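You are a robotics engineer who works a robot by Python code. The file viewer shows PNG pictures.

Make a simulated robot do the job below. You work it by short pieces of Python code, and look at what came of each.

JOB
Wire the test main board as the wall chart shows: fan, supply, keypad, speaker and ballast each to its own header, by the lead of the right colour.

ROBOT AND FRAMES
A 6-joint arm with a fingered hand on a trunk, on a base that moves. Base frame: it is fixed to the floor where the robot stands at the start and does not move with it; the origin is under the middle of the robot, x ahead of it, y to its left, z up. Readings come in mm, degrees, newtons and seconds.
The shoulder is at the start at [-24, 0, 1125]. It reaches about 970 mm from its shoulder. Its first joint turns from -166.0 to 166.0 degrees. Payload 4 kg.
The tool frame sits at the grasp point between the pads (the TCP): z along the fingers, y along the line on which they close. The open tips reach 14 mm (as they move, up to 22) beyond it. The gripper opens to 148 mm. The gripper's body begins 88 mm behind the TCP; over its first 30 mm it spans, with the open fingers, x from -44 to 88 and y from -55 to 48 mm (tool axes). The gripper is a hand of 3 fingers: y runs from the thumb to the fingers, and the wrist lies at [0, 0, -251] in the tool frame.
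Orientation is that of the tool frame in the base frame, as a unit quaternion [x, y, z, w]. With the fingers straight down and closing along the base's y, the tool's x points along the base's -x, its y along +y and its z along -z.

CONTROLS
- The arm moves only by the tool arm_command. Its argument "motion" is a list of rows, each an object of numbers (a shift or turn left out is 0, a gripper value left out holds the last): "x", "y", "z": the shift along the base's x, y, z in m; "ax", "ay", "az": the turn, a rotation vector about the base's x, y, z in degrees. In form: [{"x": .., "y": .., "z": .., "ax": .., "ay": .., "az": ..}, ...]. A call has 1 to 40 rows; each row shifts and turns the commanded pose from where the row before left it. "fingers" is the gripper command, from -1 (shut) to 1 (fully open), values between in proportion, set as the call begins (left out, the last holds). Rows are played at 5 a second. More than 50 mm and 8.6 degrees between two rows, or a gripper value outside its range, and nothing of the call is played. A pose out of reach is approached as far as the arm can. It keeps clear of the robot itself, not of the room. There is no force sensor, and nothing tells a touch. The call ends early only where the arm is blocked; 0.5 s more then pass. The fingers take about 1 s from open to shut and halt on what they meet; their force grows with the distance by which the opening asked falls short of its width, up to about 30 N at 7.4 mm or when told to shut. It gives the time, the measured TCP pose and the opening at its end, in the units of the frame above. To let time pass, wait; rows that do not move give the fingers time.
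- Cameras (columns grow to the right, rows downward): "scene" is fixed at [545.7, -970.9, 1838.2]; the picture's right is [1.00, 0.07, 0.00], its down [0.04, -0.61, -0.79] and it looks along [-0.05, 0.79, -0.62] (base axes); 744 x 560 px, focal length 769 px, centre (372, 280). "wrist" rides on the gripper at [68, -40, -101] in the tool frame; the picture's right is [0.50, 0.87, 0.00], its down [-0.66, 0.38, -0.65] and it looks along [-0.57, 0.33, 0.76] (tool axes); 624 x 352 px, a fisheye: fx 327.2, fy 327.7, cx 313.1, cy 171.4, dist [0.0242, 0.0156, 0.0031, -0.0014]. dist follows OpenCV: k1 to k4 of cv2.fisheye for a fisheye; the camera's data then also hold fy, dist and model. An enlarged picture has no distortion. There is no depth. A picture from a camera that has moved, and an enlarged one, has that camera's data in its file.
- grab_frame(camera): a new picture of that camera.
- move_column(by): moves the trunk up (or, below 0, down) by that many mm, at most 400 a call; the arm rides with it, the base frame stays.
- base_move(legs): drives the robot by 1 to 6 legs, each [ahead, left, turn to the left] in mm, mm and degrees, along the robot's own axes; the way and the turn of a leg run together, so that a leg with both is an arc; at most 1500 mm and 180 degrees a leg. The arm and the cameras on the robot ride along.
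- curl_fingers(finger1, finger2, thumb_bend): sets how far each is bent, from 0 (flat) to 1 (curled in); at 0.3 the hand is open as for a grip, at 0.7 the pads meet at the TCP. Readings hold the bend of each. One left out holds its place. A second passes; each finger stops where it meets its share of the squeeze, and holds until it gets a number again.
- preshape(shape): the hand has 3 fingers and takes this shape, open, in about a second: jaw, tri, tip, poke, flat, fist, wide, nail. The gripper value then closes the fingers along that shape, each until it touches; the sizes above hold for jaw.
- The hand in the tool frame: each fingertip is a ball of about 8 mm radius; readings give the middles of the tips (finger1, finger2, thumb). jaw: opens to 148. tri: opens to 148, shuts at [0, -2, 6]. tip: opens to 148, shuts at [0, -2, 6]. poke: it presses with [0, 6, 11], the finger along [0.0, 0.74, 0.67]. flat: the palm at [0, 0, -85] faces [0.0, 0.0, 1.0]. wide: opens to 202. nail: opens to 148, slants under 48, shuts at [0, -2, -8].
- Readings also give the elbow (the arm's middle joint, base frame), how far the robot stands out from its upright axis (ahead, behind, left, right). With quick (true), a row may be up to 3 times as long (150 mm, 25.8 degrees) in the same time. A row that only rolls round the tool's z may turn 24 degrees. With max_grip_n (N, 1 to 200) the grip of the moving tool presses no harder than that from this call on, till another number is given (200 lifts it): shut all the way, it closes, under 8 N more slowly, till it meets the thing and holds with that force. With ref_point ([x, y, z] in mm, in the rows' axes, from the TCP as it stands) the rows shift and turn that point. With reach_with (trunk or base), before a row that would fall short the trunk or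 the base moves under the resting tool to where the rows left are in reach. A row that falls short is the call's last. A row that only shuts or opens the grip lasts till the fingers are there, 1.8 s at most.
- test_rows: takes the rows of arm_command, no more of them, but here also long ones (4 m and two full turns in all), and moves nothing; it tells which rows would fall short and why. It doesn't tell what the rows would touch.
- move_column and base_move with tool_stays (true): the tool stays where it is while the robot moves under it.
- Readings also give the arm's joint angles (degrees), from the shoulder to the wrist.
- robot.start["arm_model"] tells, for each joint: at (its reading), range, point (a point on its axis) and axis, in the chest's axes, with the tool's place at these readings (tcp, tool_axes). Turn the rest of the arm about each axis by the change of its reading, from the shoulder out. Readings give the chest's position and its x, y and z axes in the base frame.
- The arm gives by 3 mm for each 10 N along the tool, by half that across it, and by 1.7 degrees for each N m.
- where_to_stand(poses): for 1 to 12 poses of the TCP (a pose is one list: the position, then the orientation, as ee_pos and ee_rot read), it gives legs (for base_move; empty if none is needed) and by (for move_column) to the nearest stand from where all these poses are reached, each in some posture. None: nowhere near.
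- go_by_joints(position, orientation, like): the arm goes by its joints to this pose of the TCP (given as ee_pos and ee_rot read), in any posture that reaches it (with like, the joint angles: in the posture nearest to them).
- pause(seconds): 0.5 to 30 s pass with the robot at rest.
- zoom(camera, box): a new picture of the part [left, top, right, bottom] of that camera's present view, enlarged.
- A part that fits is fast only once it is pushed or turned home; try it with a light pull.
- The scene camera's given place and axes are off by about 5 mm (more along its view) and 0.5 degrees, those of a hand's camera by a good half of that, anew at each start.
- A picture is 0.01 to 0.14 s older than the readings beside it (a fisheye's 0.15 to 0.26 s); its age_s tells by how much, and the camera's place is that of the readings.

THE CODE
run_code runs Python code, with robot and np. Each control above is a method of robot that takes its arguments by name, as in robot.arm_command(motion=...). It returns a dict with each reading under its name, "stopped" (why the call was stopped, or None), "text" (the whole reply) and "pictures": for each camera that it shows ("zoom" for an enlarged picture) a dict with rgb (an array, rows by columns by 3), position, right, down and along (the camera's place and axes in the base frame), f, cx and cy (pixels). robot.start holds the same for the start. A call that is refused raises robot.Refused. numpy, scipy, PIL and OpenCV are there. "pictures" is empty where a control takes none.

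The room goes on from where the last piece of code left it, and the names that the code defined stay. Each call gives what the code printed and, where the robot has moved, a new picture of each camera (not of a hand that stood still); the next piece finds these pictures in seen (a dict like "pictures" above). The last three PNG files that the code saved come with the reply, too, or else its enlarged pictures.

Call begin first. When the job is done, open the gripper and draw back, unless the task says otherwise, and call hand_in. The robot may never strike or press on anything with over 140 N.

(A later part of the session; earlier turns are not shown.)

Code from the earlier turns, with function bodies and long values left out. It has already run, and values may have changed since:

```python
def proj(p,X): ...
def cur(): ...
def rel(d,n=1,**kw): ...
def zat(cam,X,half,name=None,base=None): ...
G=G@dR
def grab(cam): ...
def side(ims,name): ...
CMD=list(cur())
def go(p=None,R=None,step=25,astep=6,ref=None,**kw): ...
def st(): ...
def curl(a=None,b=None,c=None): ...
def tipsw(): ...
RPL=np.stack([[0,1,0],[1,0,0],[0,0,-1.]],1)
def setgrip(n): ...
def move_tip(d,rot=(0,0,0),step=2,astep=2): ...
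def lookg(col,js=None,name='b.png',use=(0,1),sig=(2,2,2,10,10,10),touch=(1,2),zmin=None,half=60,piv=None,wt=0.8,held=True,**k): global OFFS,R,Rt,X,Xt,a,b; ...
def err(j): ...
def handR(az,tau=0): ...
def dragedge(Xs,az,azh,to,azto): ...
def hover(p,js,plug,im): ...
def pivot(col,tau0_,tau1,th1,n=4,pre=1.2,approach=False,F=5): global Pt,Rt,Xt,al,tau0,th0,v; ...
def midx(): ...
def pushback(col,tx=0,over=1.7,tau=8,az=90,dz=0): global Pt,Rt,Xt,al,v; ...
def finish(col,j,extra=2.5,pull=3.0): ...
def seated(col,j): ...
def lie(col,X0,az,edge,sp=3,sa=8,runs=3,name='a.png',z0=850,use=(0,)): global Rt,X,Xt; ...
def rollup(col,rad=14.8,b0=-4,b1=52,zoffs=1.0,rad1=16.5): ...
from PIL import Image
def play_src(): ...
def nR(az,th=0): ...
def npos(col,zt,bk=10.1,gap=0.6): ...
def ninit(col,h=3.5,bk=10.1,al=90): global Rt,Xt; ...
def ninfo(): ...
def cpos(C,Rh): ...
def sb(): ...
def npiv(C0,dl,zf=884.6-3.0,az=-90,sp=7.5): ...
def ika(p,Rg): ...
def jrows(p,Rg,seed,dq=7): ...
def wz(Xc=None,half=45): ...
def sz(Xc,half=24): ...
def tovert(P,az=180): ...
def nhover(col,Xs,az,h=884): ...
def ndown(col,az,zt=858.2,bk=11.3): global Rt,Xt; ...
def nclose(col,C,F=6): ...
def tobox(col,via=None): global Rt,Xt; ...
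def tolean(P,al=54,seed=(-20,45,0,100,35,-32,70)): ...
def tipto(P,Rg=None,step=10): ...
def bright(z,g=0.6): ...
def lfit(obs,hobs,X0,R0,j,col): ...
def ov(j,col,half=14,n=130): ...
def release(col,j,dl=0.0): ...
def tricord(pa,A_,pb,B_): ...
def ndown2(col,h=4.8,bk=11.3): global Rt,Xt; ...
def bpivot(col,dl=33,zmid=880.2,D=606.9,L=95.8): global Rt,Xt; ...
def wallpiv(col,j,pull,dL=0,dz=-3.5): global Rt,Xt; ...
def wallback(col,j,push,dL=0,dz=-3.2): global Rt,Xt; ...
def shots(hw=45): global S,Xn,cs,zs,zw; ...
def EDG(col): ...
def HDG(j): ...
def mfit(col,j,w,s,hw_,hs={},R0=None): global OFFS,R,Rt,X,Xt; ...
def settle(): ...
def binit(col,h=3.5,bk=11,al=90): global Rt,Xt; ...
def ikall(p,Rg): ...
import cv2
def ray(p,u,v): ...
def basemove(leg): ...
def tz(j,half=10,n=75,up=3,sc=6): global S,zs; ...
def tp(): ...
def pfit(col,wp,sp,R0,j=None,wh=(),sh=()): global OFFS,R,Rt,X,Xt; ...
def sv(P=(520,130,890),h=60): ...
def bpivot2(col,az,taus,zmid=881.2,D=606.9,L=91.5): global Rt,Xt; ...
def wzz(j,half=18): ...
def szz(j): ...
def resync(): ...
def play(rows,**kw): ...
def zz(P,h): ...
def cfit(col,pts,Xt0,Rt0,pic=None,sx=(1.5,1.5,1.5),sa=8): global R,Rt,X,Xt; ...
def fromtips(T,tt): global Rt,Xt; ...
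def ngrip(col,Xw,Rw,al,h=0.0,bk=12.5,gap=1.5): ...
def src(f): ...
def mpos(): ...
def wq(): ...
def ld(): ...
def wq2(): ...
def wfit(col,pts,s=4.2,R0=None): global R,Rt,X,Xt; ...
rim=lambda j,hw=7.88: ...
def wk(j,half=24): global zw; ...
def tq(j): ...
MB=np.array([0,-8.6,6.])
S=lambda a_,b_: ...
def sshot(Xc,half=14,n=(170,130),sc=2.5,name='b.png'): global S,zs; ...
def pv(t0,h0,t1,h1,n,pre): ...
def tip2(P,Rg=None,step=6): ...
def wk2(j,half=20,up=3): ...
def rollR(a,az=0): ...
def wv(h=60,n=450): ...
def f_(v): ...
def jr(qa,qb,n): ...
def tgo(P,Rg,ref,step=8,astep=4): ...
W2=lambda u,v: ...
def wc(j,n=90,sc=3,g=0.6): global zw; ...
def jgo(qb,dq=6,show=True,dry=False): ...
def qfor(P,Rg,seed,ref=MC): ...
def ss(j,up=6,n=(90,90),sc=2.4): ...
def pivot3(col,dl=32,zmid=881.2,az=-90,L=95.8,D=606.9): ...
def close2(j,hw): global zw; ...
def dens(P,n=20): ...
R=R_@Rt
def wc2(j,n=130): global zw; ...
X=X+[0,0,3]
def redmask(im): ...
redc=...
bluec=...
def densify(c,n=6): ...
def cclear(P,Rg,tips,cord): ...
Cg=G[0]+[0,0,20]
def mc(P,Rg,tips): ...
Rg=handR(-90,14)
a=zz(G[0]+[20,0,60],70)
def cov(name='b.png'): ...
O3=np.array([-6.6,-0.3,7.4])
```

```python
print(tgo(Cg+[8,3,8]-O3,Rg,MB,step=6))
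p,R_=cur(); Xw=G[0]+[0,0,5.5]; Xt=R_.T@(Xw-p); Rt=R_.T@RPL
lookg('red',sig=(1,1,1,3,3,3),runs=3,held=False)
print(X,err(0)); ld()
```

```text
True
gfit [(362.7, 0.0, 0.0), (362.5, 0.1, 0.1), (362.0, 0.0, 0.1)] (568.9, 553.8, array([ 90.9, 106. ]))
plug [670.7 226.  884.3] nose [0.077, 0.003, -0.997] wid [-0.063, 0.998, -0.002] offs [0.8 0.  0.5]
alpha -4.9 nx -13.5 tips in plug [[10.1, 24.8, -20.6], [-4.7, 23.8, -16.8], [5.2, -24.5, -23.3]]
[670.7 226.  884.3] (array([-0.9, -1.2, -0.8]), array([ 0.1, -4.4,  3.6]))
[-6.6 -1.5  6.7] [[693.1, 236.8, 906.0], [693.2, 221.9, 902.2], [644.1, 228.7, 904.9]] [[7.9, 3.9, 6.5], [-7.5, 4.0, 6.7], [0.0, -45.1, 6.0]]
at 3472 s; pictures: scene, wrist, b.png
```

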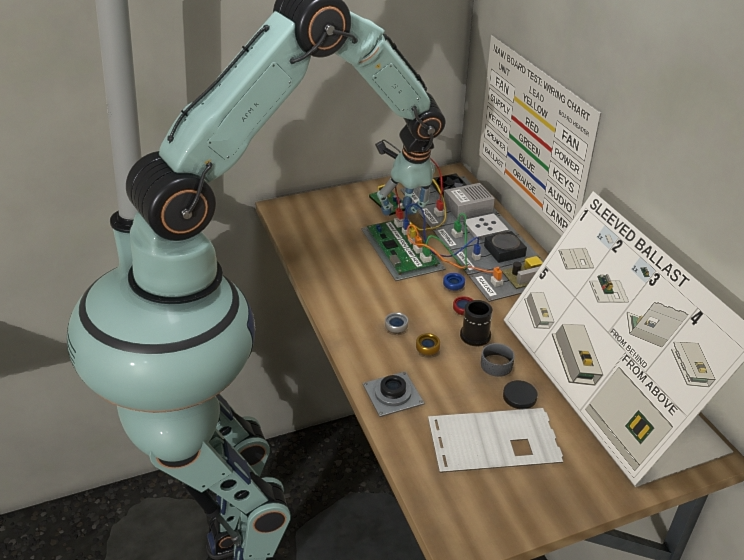

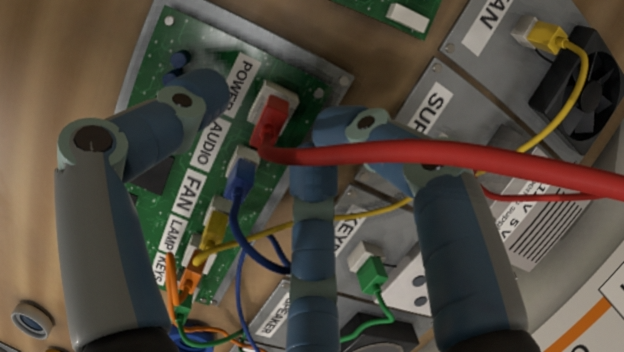

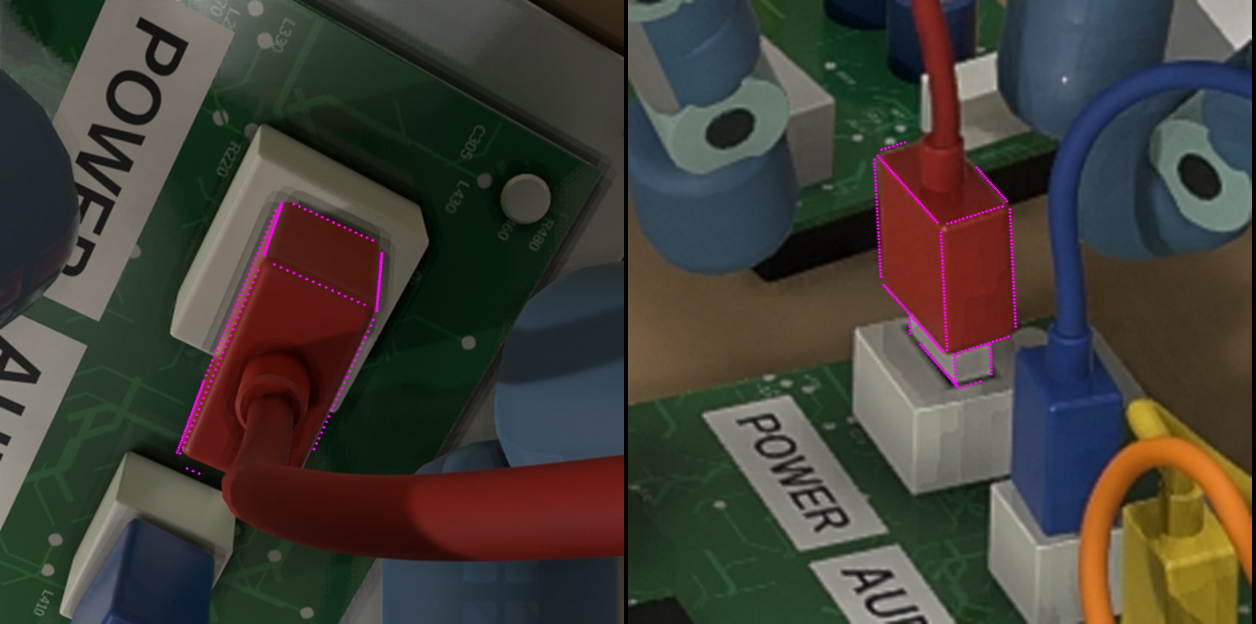

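```python
Cg=X-14.0*R[:,2]; print(Cg); O3=cur()[0]-CMD[0]
Rg=handR(-88.5,14)
go(Cg+[3.5,0,0]-O3,Rg,ref=MB,step=3); ld()
curl(None,None,0.60); ld()
p,R_=cur(); print('tips in plug',((tipsw()-X)@R).round(1))
side([wv(50),ss(0,up=14,n=(110,110),sc=2)],'a.png')
```

```text
[669.6 225.9 898.2]
[-6.   0.1  7.7] [[685.9, 235.7, 900.5], [686.4, 220.8, 896.7], [637.1, 226.6, 899.4]] [[7.9, 3.9, 6.5], [-7.5, 4.0, 6.7], [0.0, -45.1, 6.0]]
[-6.   0.1  7.7] [[686.0, 235.6, 900.5], [686.5, 220.7, 896.7], [655.0, 226.9, 899.0]] [[7.9, 3.9, 6.5], [-7.5, 4.0, 6.7], [-0.2, -27.3, 6.3]]
tips in plug [[  8.6  17.1 -15. ]
 [ -6.3  16.3 -11.2]
 [  1.9 -14.4 -15.9]]
at 3474 s; pictures: scene, wrist, c.png, a.png
```

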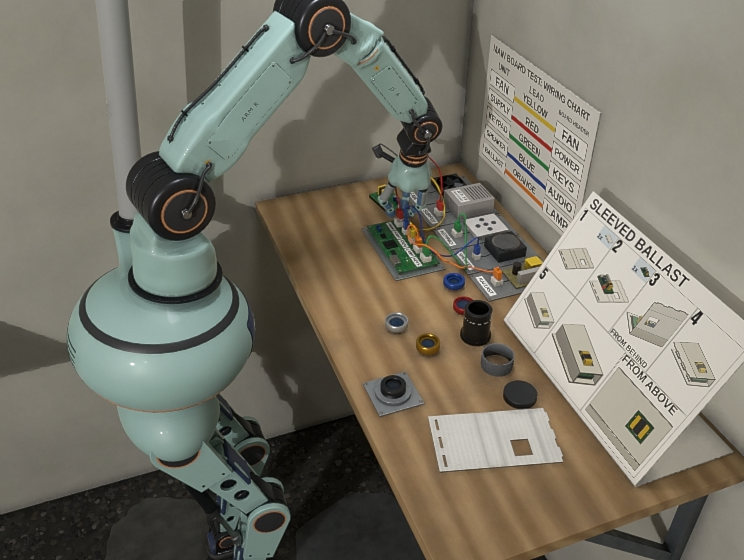

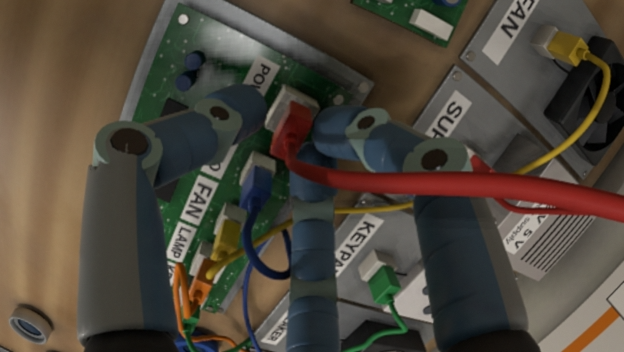

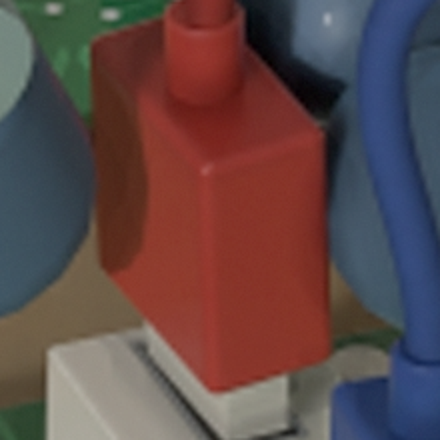

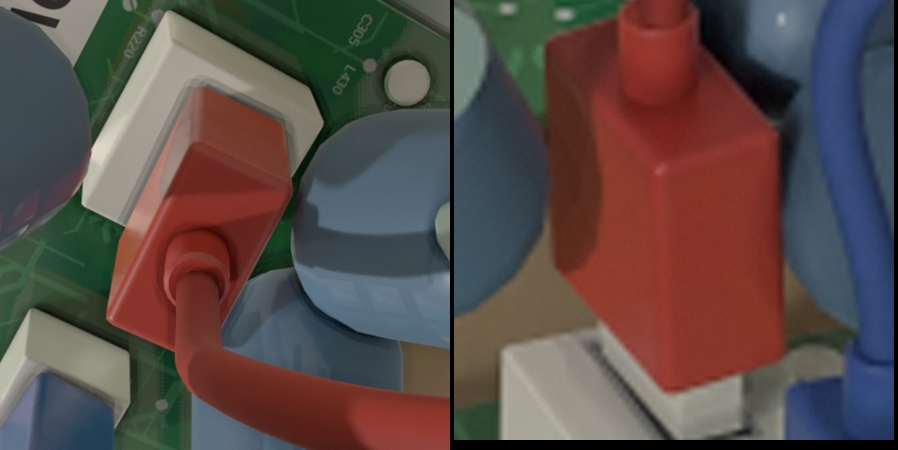

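```python
rel([-2.2,-1.2,-0.6]); ld()
a=wv(50)
setgrip(6); curl(None,None,0.75); ld()
side([a,wv(50),ss(0,up=12,n=(110,110),sc=2)],'a.png')
```

```text
[-6.4 -2.2  7.2] [[683.4, 232.1, 899.4], [683.9, 217.2, 895.6], [652.4, 223.4, 897.9]] [[7.9, 3.9, 6.5], [-7.5, 4.0, 6.7], [-0.2, -27.3, 6.3]]
[-6.5 -2.2  7.3] [[683.6, 231.6, 900.0], [685.2, 218.2, 895.1], [661.3, 224.3, 897.2]] [[7.5, 4.2, 5.9], [-6.8, 5.5, 7.5], [0.2, -18.3, 7.1]]
at 3476 s; pictures: scene, wrist, c.png, a.png
```

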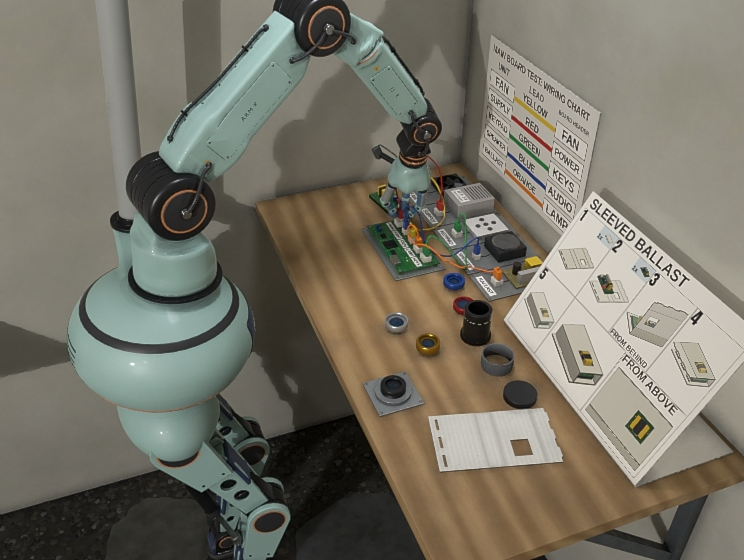

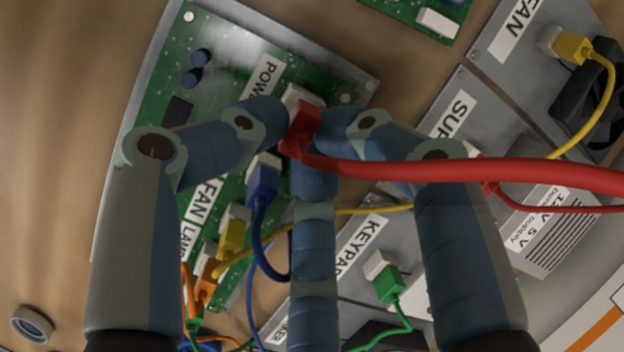

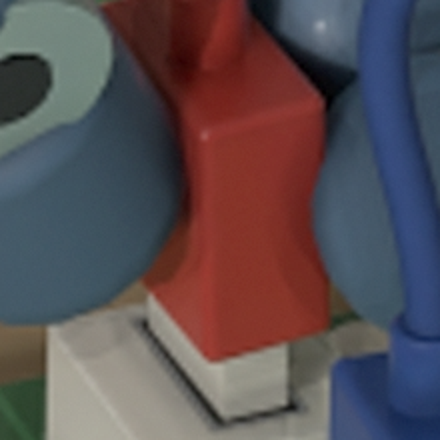

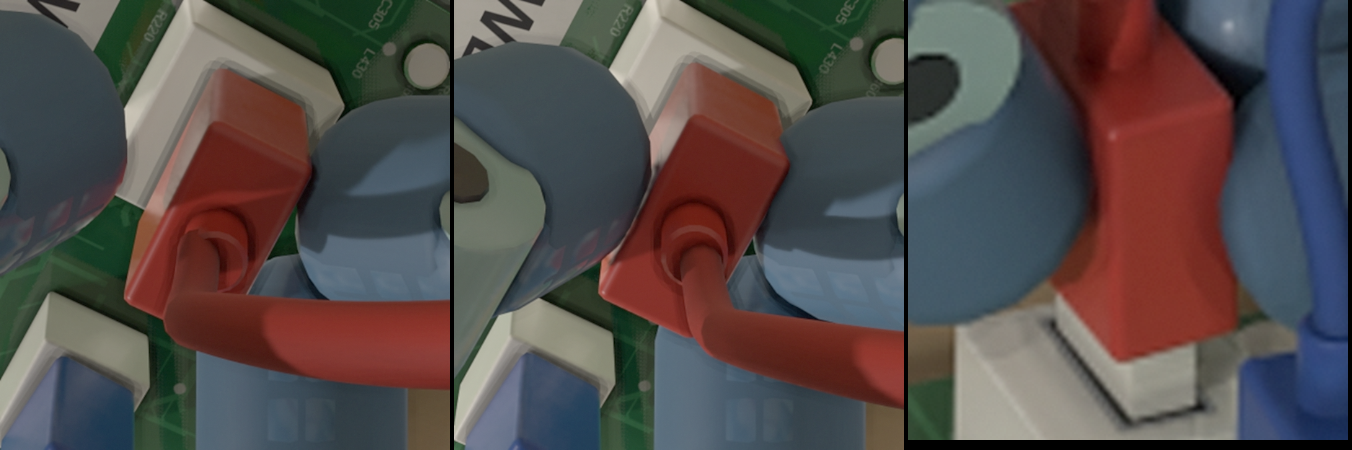

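```python
rel([-1.0,0,0]); setgrip(22); curl(None,None,0.75); ld()
p,R_=cur(); Xw=G[0]+[0,0,6.5]; Xt=R_.T@(Xw-p); Rt=R_.T@RPL
lookg('red',sig=(1,1,1,3,3,3),runs=3,held=False)
print(X,err(0)); side([wv(50),tq(0)],'a.png')
```

```text
[-6.8  0.6  8. ] [[684.7, 232.3, 900.5], [683.7, 218.9, 896.0], [663.8, 226.5, 897.9]] [[5.3, 6.7, 5.6], [-8.7, 5.3, 6.8], [-0.3, -14.4, 7.0]]
gfit [(222.0, 0.0, 0.0), (220.6, 0.0, 0.1), (220.2, 0.0, 0.2)] (397.8, 371.6, array([44. , 67.6]))
plug [672.2 226.7 883.9] nose [-0.021, -0.077, -0.997] wid [0.01, 0.997, -0.077] offs [ 0.5 -0.   0.3]
alpha 1.0 nx -18.1 tips in plug [[3.8, 11.8, -17.2], [-9.2, 11.1, -11.7], [-2.0, -9.0, -13.8]]
[672.2 226.7 883.9] (array([-0.3, -1.1, -1.3]), array([-4.4,  1.2, -0.6]))
at 3478 s; pictures: scene, wrist, b.png, a.png
```

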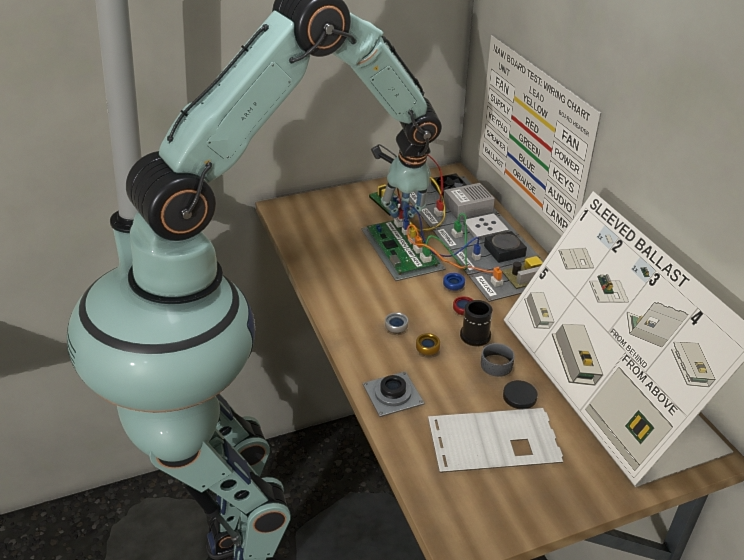

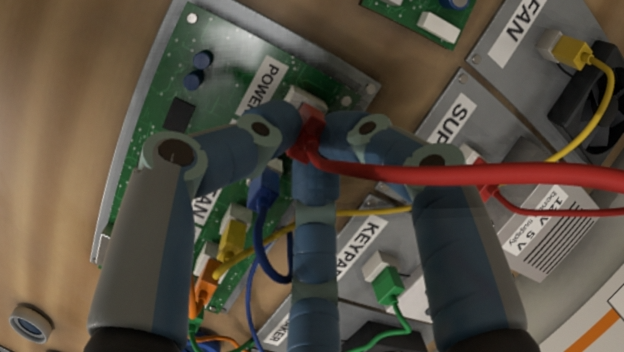

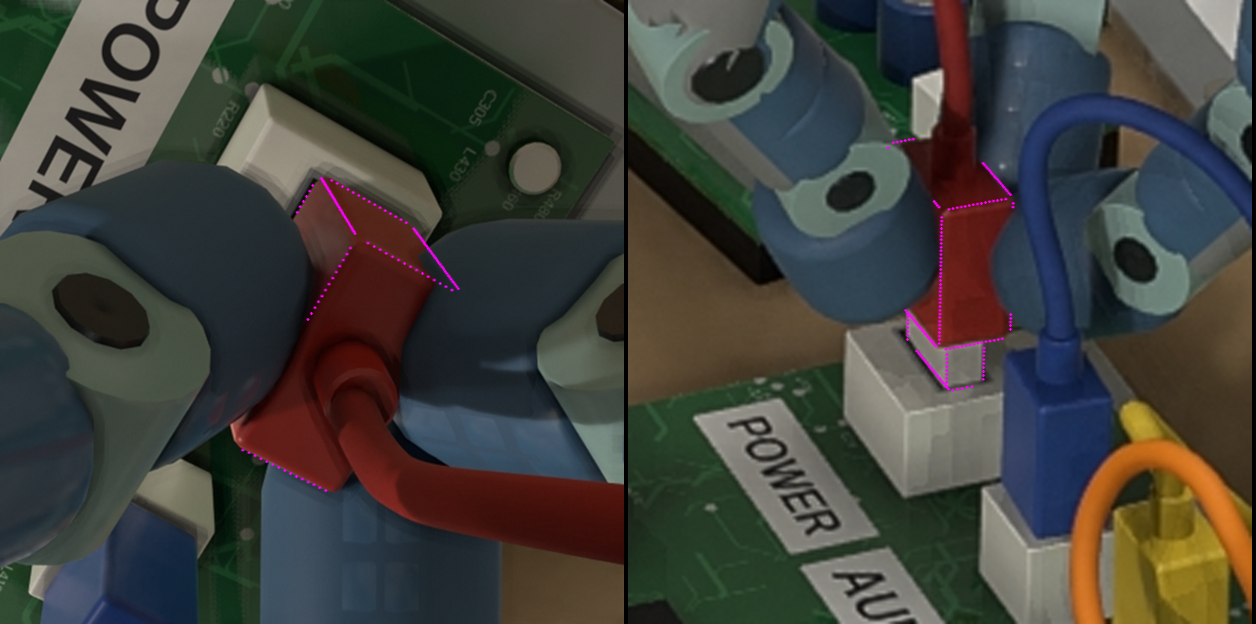

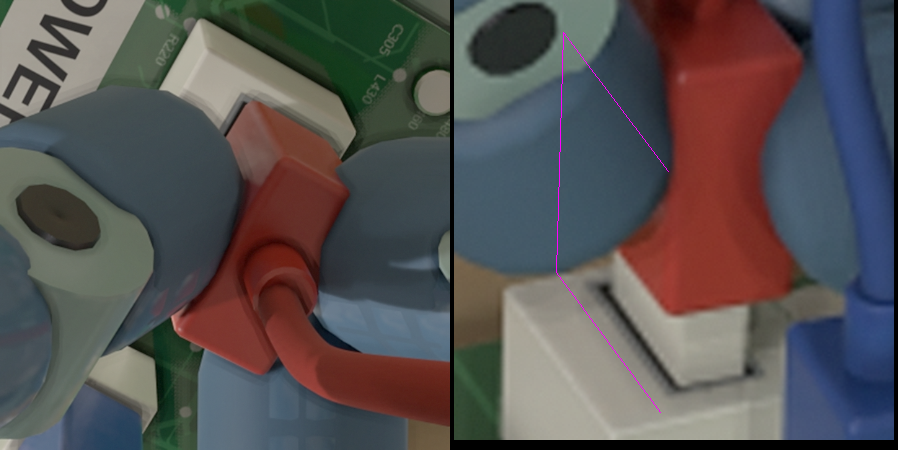

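```python
move_tip([0,0.3,-0.5],rot=(3.8,-1.0,0.3)); ld(); ims=[tq(0)]
for k in range(2):
    rel([0,0,-2]); ld(); ims.append(tq(0))
side(ims,'a.png')
```

```text
[-7.8 -0.6  8.6] [[683.3, 229.8, 901.1], [682.4, 216.7, 895.8], [662.5, 224.2, 897.8]] [[5.3, 6.7, 5.6], [-8.7, 5.3, 6.8], [-0.3, -14.4, 7.0]]
[-7.5  0.4  8.6] [[685.3, 233.2, 897.6], [684.5, 219.8, 894.3], [663.7, 225.8, 895.7]] [[7.1, 8.4, 7.8], [-6.6, 7.1, 7.0], [0.3, -13.5, 7.3]]
[-6.9 -0.4  9.2] [[684.7, 231.5, 897.7], [685.2, 218.1, 893.4], [664.3, 223.8, 894.6]] [[6.7, 7.2, 6.1], [-7.4, 7.1, 6.2], [-0.8, -13.5, 6.7]]
at 3481 s; pictures: scene, wrist, a.png
```

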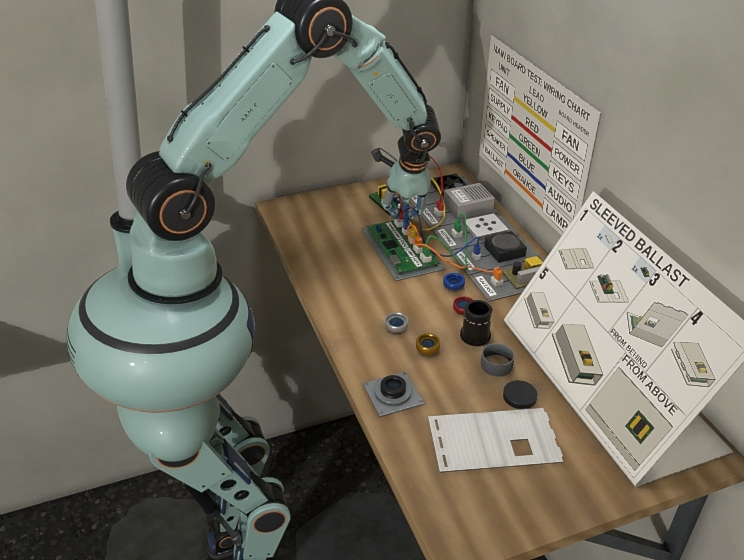

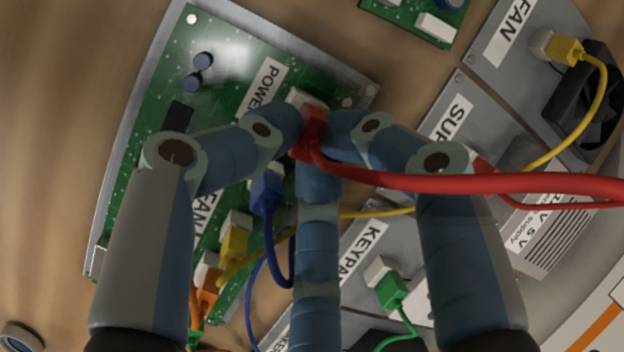

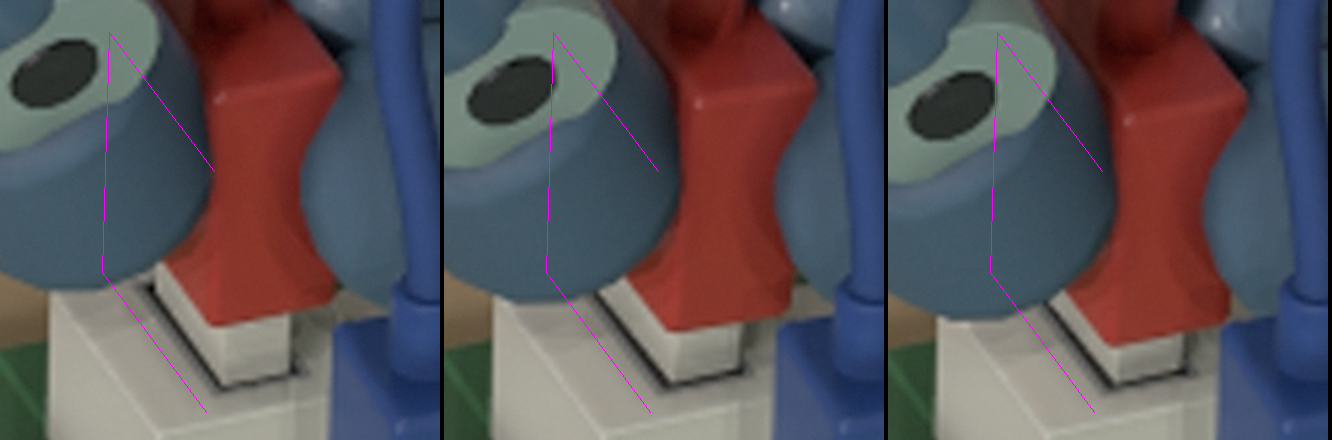

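```python
rel([-1.5,0,-0.5]); ld(); ims=[tq(0)]
for k in range(2):
    rel([-0.3,0,-1.8]); ld(); ims.append(tq(0))
side(ims,'a.png')
```

```text
[-6.  -0.4  9.7] [[684.1, 231.5, 897.7], [684.6, 218.1, 893.4], [663.8, 223.7, 894.6]] [[6.7, 7.2, 6.1], [-7.4, 7.1, 6.2], [-0.8, -13.5, 6.7]]
[-7.9 -1.8 10.6] [[682.3, 231.1, 895.7], [683.4, 217.5, 891.7], [662.1, 222.9, 894.9]] [[7.3, 7.7, 7.4], [-6.9, 8.2, 7.2], [0.0, -12.8, 5.7]]
[-5.9 -1.3  9.7] [[682.2, 231.3, 892.9], [682.9, 217.8, 888.9], [662.1, 223.7, 891.8]] [[7.1, 5.8, 7.4], [-7.0, 5.9, 7.3], [0.3, -14.6, 6.1]]
at 3482 s; pictures: scene, wrist, a.png
```

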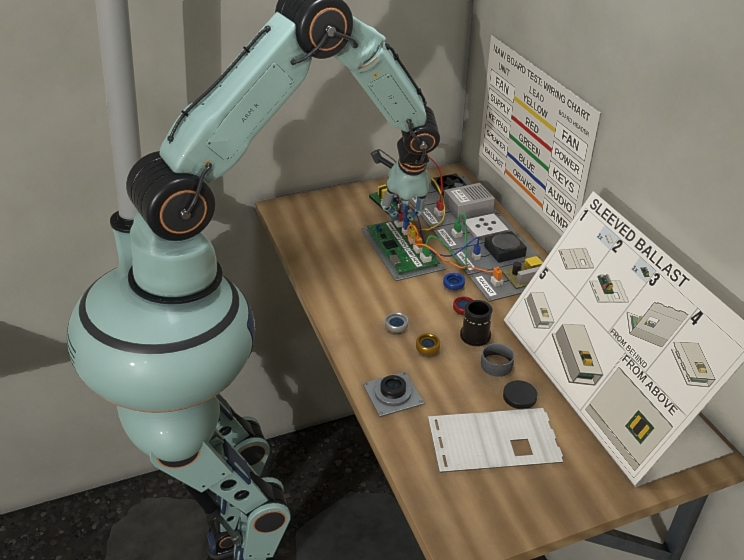

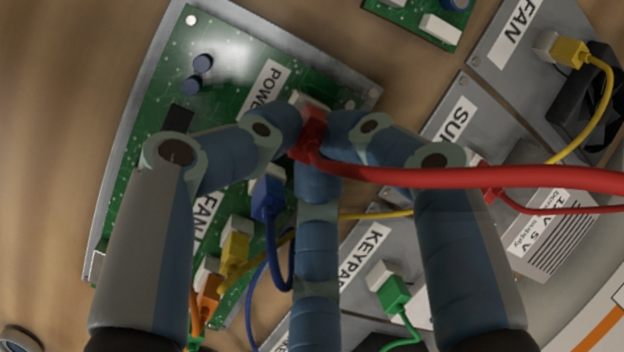

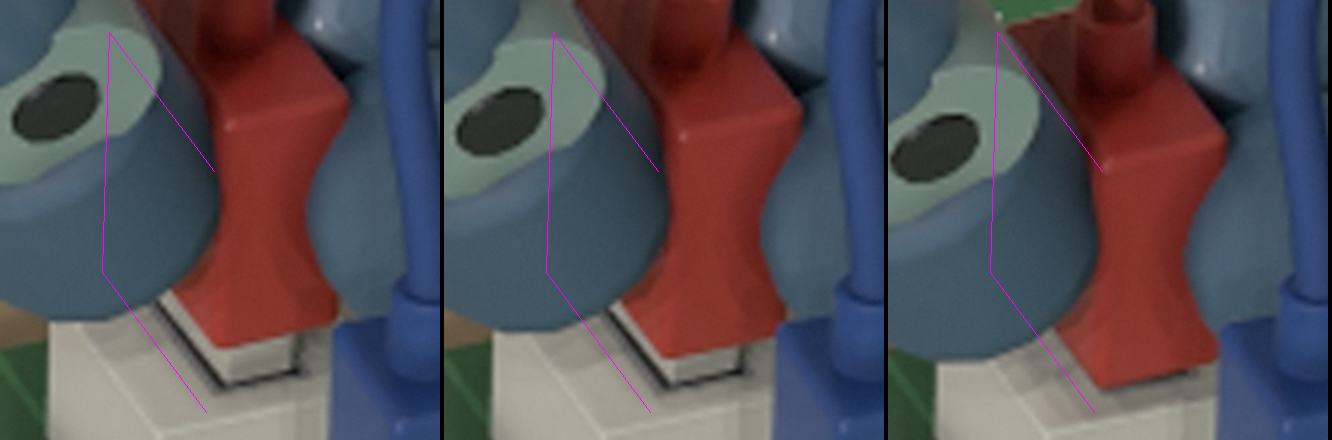

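```python
ims=[]
for k in range(2):
    rel([0.2,0,-1.6]); ld(); ims.append(tq(0))
ims.append(wv(50,440))
side(ims,'a.png')
```

```text
[-8.1 -0.3  9. ] [[680.3, 231.7, 890.9], [680.8, 218.8, 886.6], [660.0, 224.7, 889.5]] [[6.6, 5.9, 7.0], [-7.0, 5.9, 7.3], [0.3, -14.6, 6.1]]
[-8.3 -0.5 10.5] [[681.4, 231.5, 891.1], [680.8, 218.7, 886.5], [660.1, 224.6, 889.4]] [[6.6, 7.0, 6.7], [-7.0, 5.9, 7.3], [0.3, -14.6, 6.1]]
at 3483 s; pictures: scene, wrist, a.png
```

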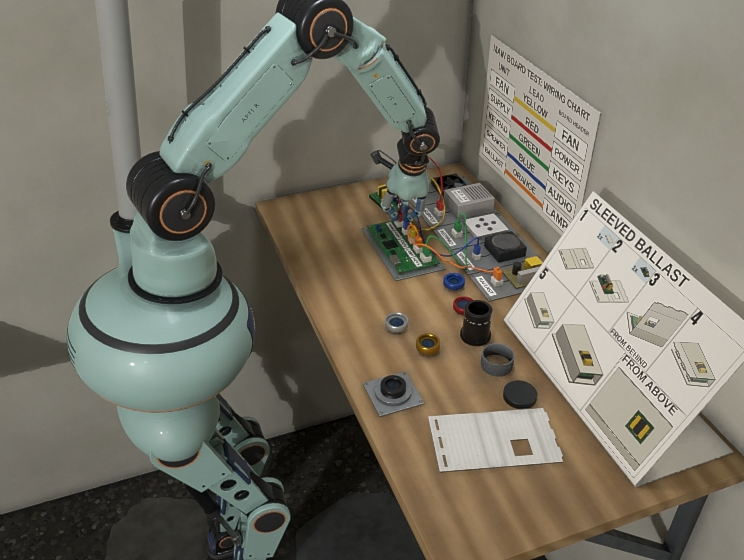

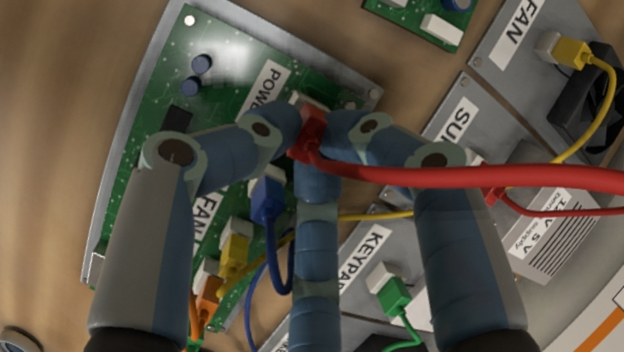

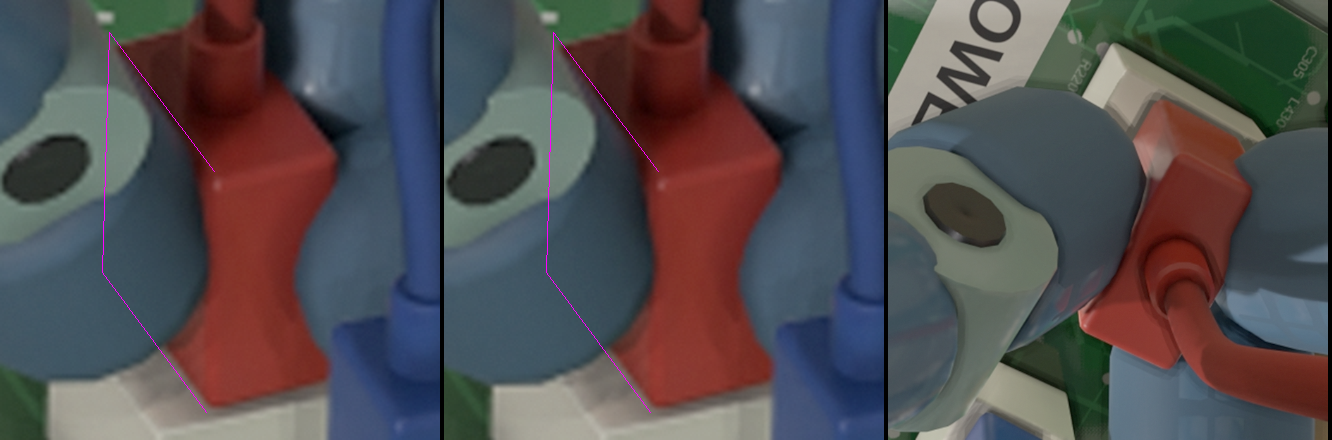

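```python
ims=[]
rel([0.6,0,-1.0]); ld(); ims.append(tq(0))
rel([-0.6,0,-0.6]); ld(); ims.append(tq(0))
rel([0,0,3.5]); ld(); ims.append(tq(0))
side(ims,'a.png')
```

```text
[-6.6 -0.5 11.5] [[683.4, 231.8, 890.7], [683.4, 218.3, 887.9], [662.4, 224.5, 889.4]] [[6.8, 6.7, 7.2], [-6.9, 6.2, 5.8], [0.3, -14.6, 6.1]]
[-6.1 -0.6 11.9] [[683.4, 231.7, 890.5], [683.4, 218.2, 887.7], [662.3, 224.4, 889.2]] [[6.8, 6.7, 7.2], [-6.9, 6.2, 5.8], [0.3, -14.6, 6.1]]
[-6.1 -0.5  8.9] [[683.3, 231.8, 890.9], [683.3, 217.8, 887.2], [662.3, 224.5, 889.7]] [[6.8, 6.7, 7.2], [-7.7, 6.1, 6.6], [0.3, -14.6, 6.1]]
at 3484 s; pictures: scene, wrist, a.png
```

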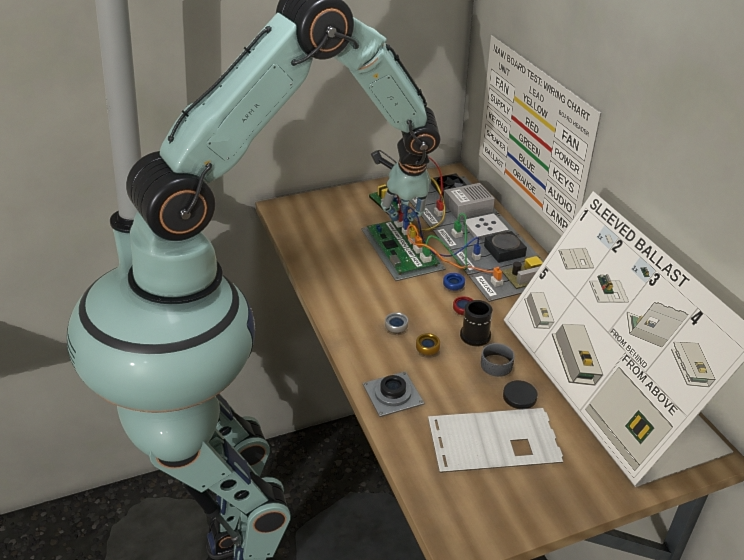

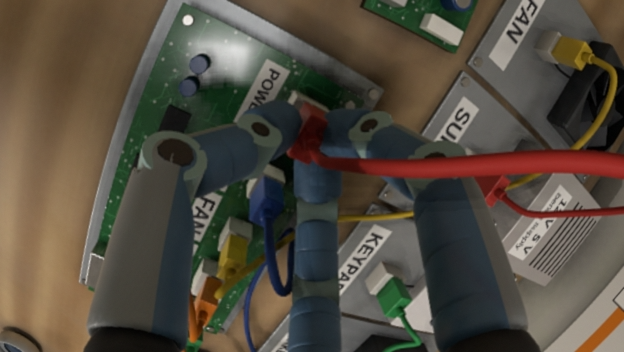

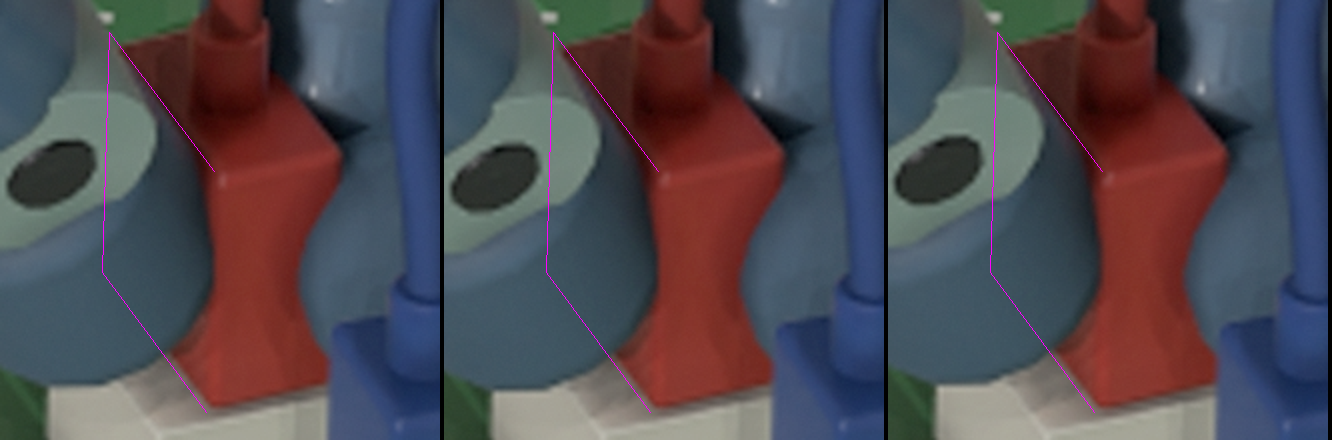

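```python
setgrip(6); curl(0.68,0.68,0.605); rel([1.0,0,0.5]); curl(None,None,0.52); ld()
O3=cur()[0]-CMD[0]; Rg=CMD[1].copy(); C0=G[0]+[0,0,20]
print(tgo(C0+[6,3,0]-O3,Rg,MB,step=5),tgo(C0+[9,7,18]-O3,Rg,MB,step=6))
side([zz(G[0]+[20,0,50],60),tq(0)],'a.png'); ld()
```

```text
[-7.2 -0.5  6.5] [[682.0, 233.7, 890.3], [683.3, 214.9, 885.2], [637.1, 222.8, 887.4]] [[9.0, 5.6, 6.5], [-10.5, 6.2, 5.8], [-0.6, -39.7, 5.9]]
True True
[-7.4 -1.6  7.7] [[695.8, 243.2, 920.0], [696.5, 224.2, 913.9], [649.0, 231.2, 916.5]] [[10.2, 6.2, 5.8], [-9.7, 6.1, 6.0], [-0.5, -41.1, 5.3]]
at 3490 s; pictures: scene, wrist, a.png
```

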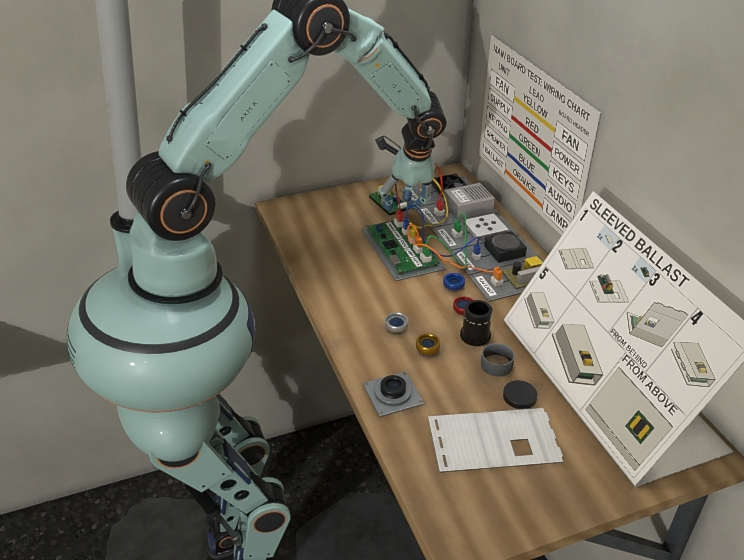

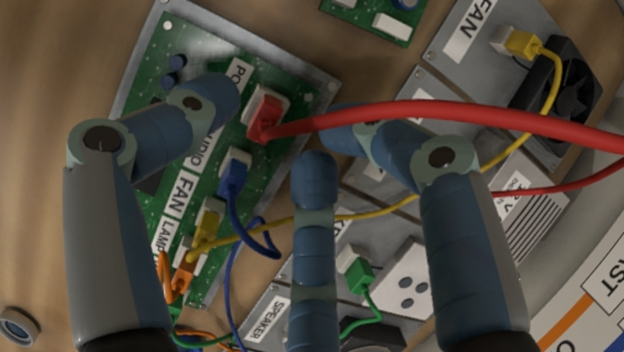

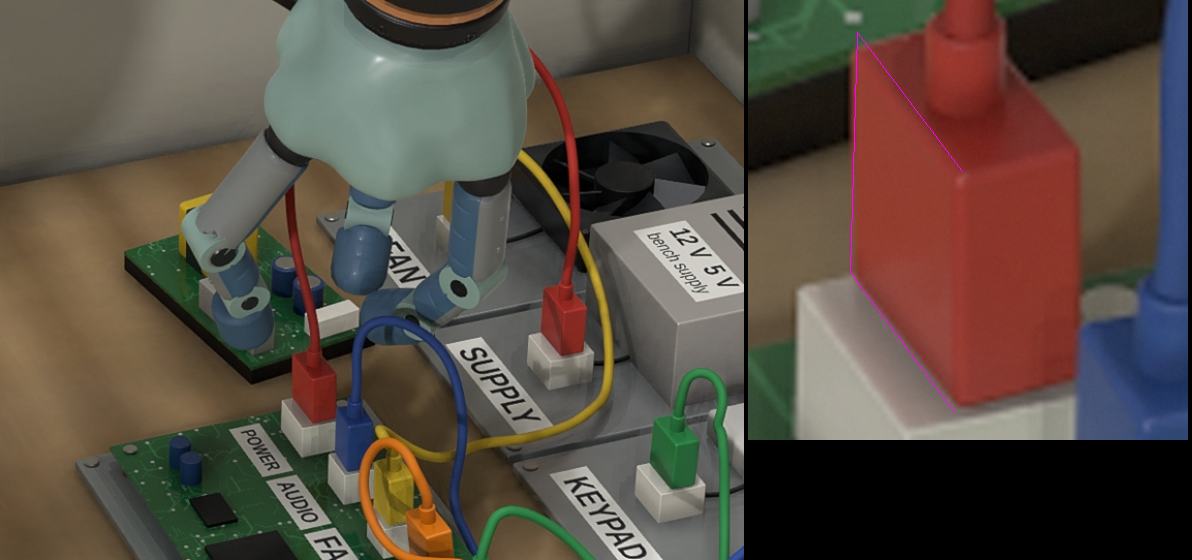

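```python
print(tgo(C0+[9,4,45]-O3,Rg,MB,step=8),tgo(C0+[10,0,80]-O3,Rg,MB,step=8),tgo(C0+[5,-10,130]-O3,Rg,MB,step=12))
print(tgo(np.array([600,200,1080.])-O3,handR(-90,5),MB,step=15))
side([tq(j) for j in (0,1,2)],'a.png'); side([tq(j) for j in (3,4,5)],'b.png'); side([tq(j) for j in (6,7,8,9)],'c.png')
```

```text
True True True
True
at 3496 s; pictures: scene, wrist, a.png, b.png, c.png
```

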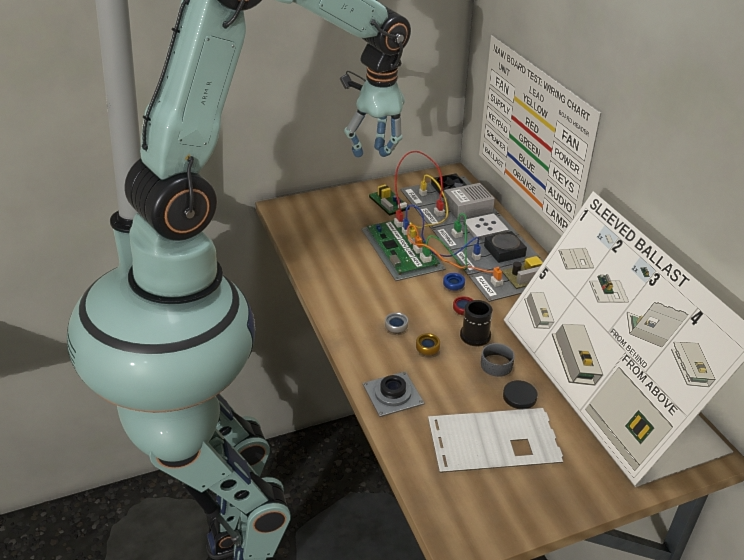

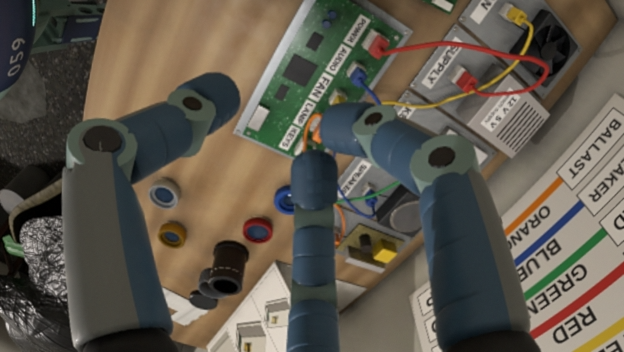

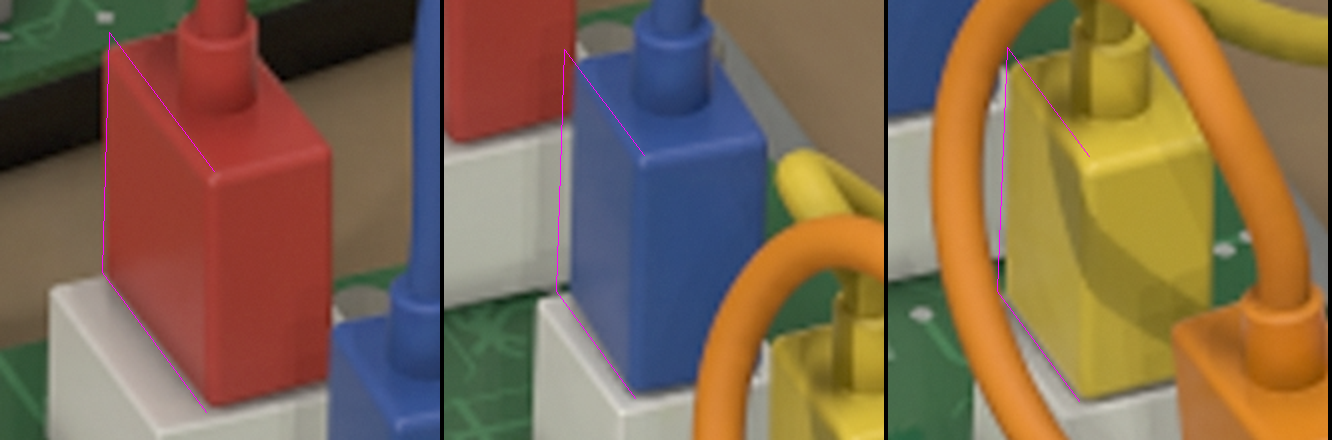

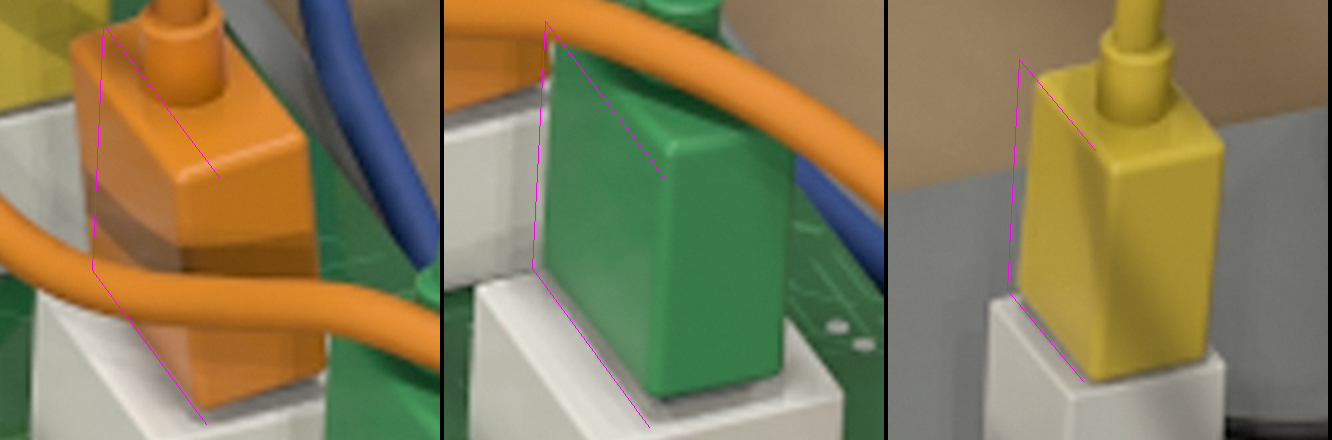

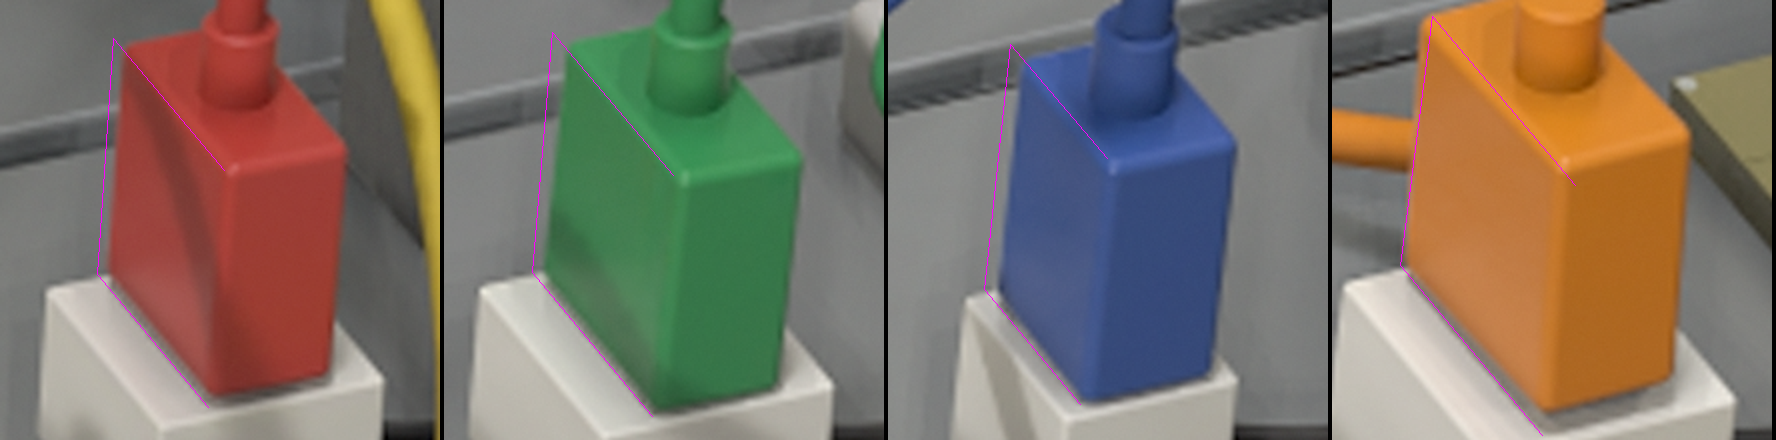

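```python
a=zz(np.array([725,80,890.]),75); Image.fromarray(a).resize((1302,980),Image.BICUBIC).save('a.png')
Image.fromarray(zz(G[4]+[0,15,20],26)).save('b.png'); Image.fromarray(zz(G[9]+[-15,15,20],30)).save('c.png')
```

```text
at 3496 s; pictures: a.png, b.png, c.png
```

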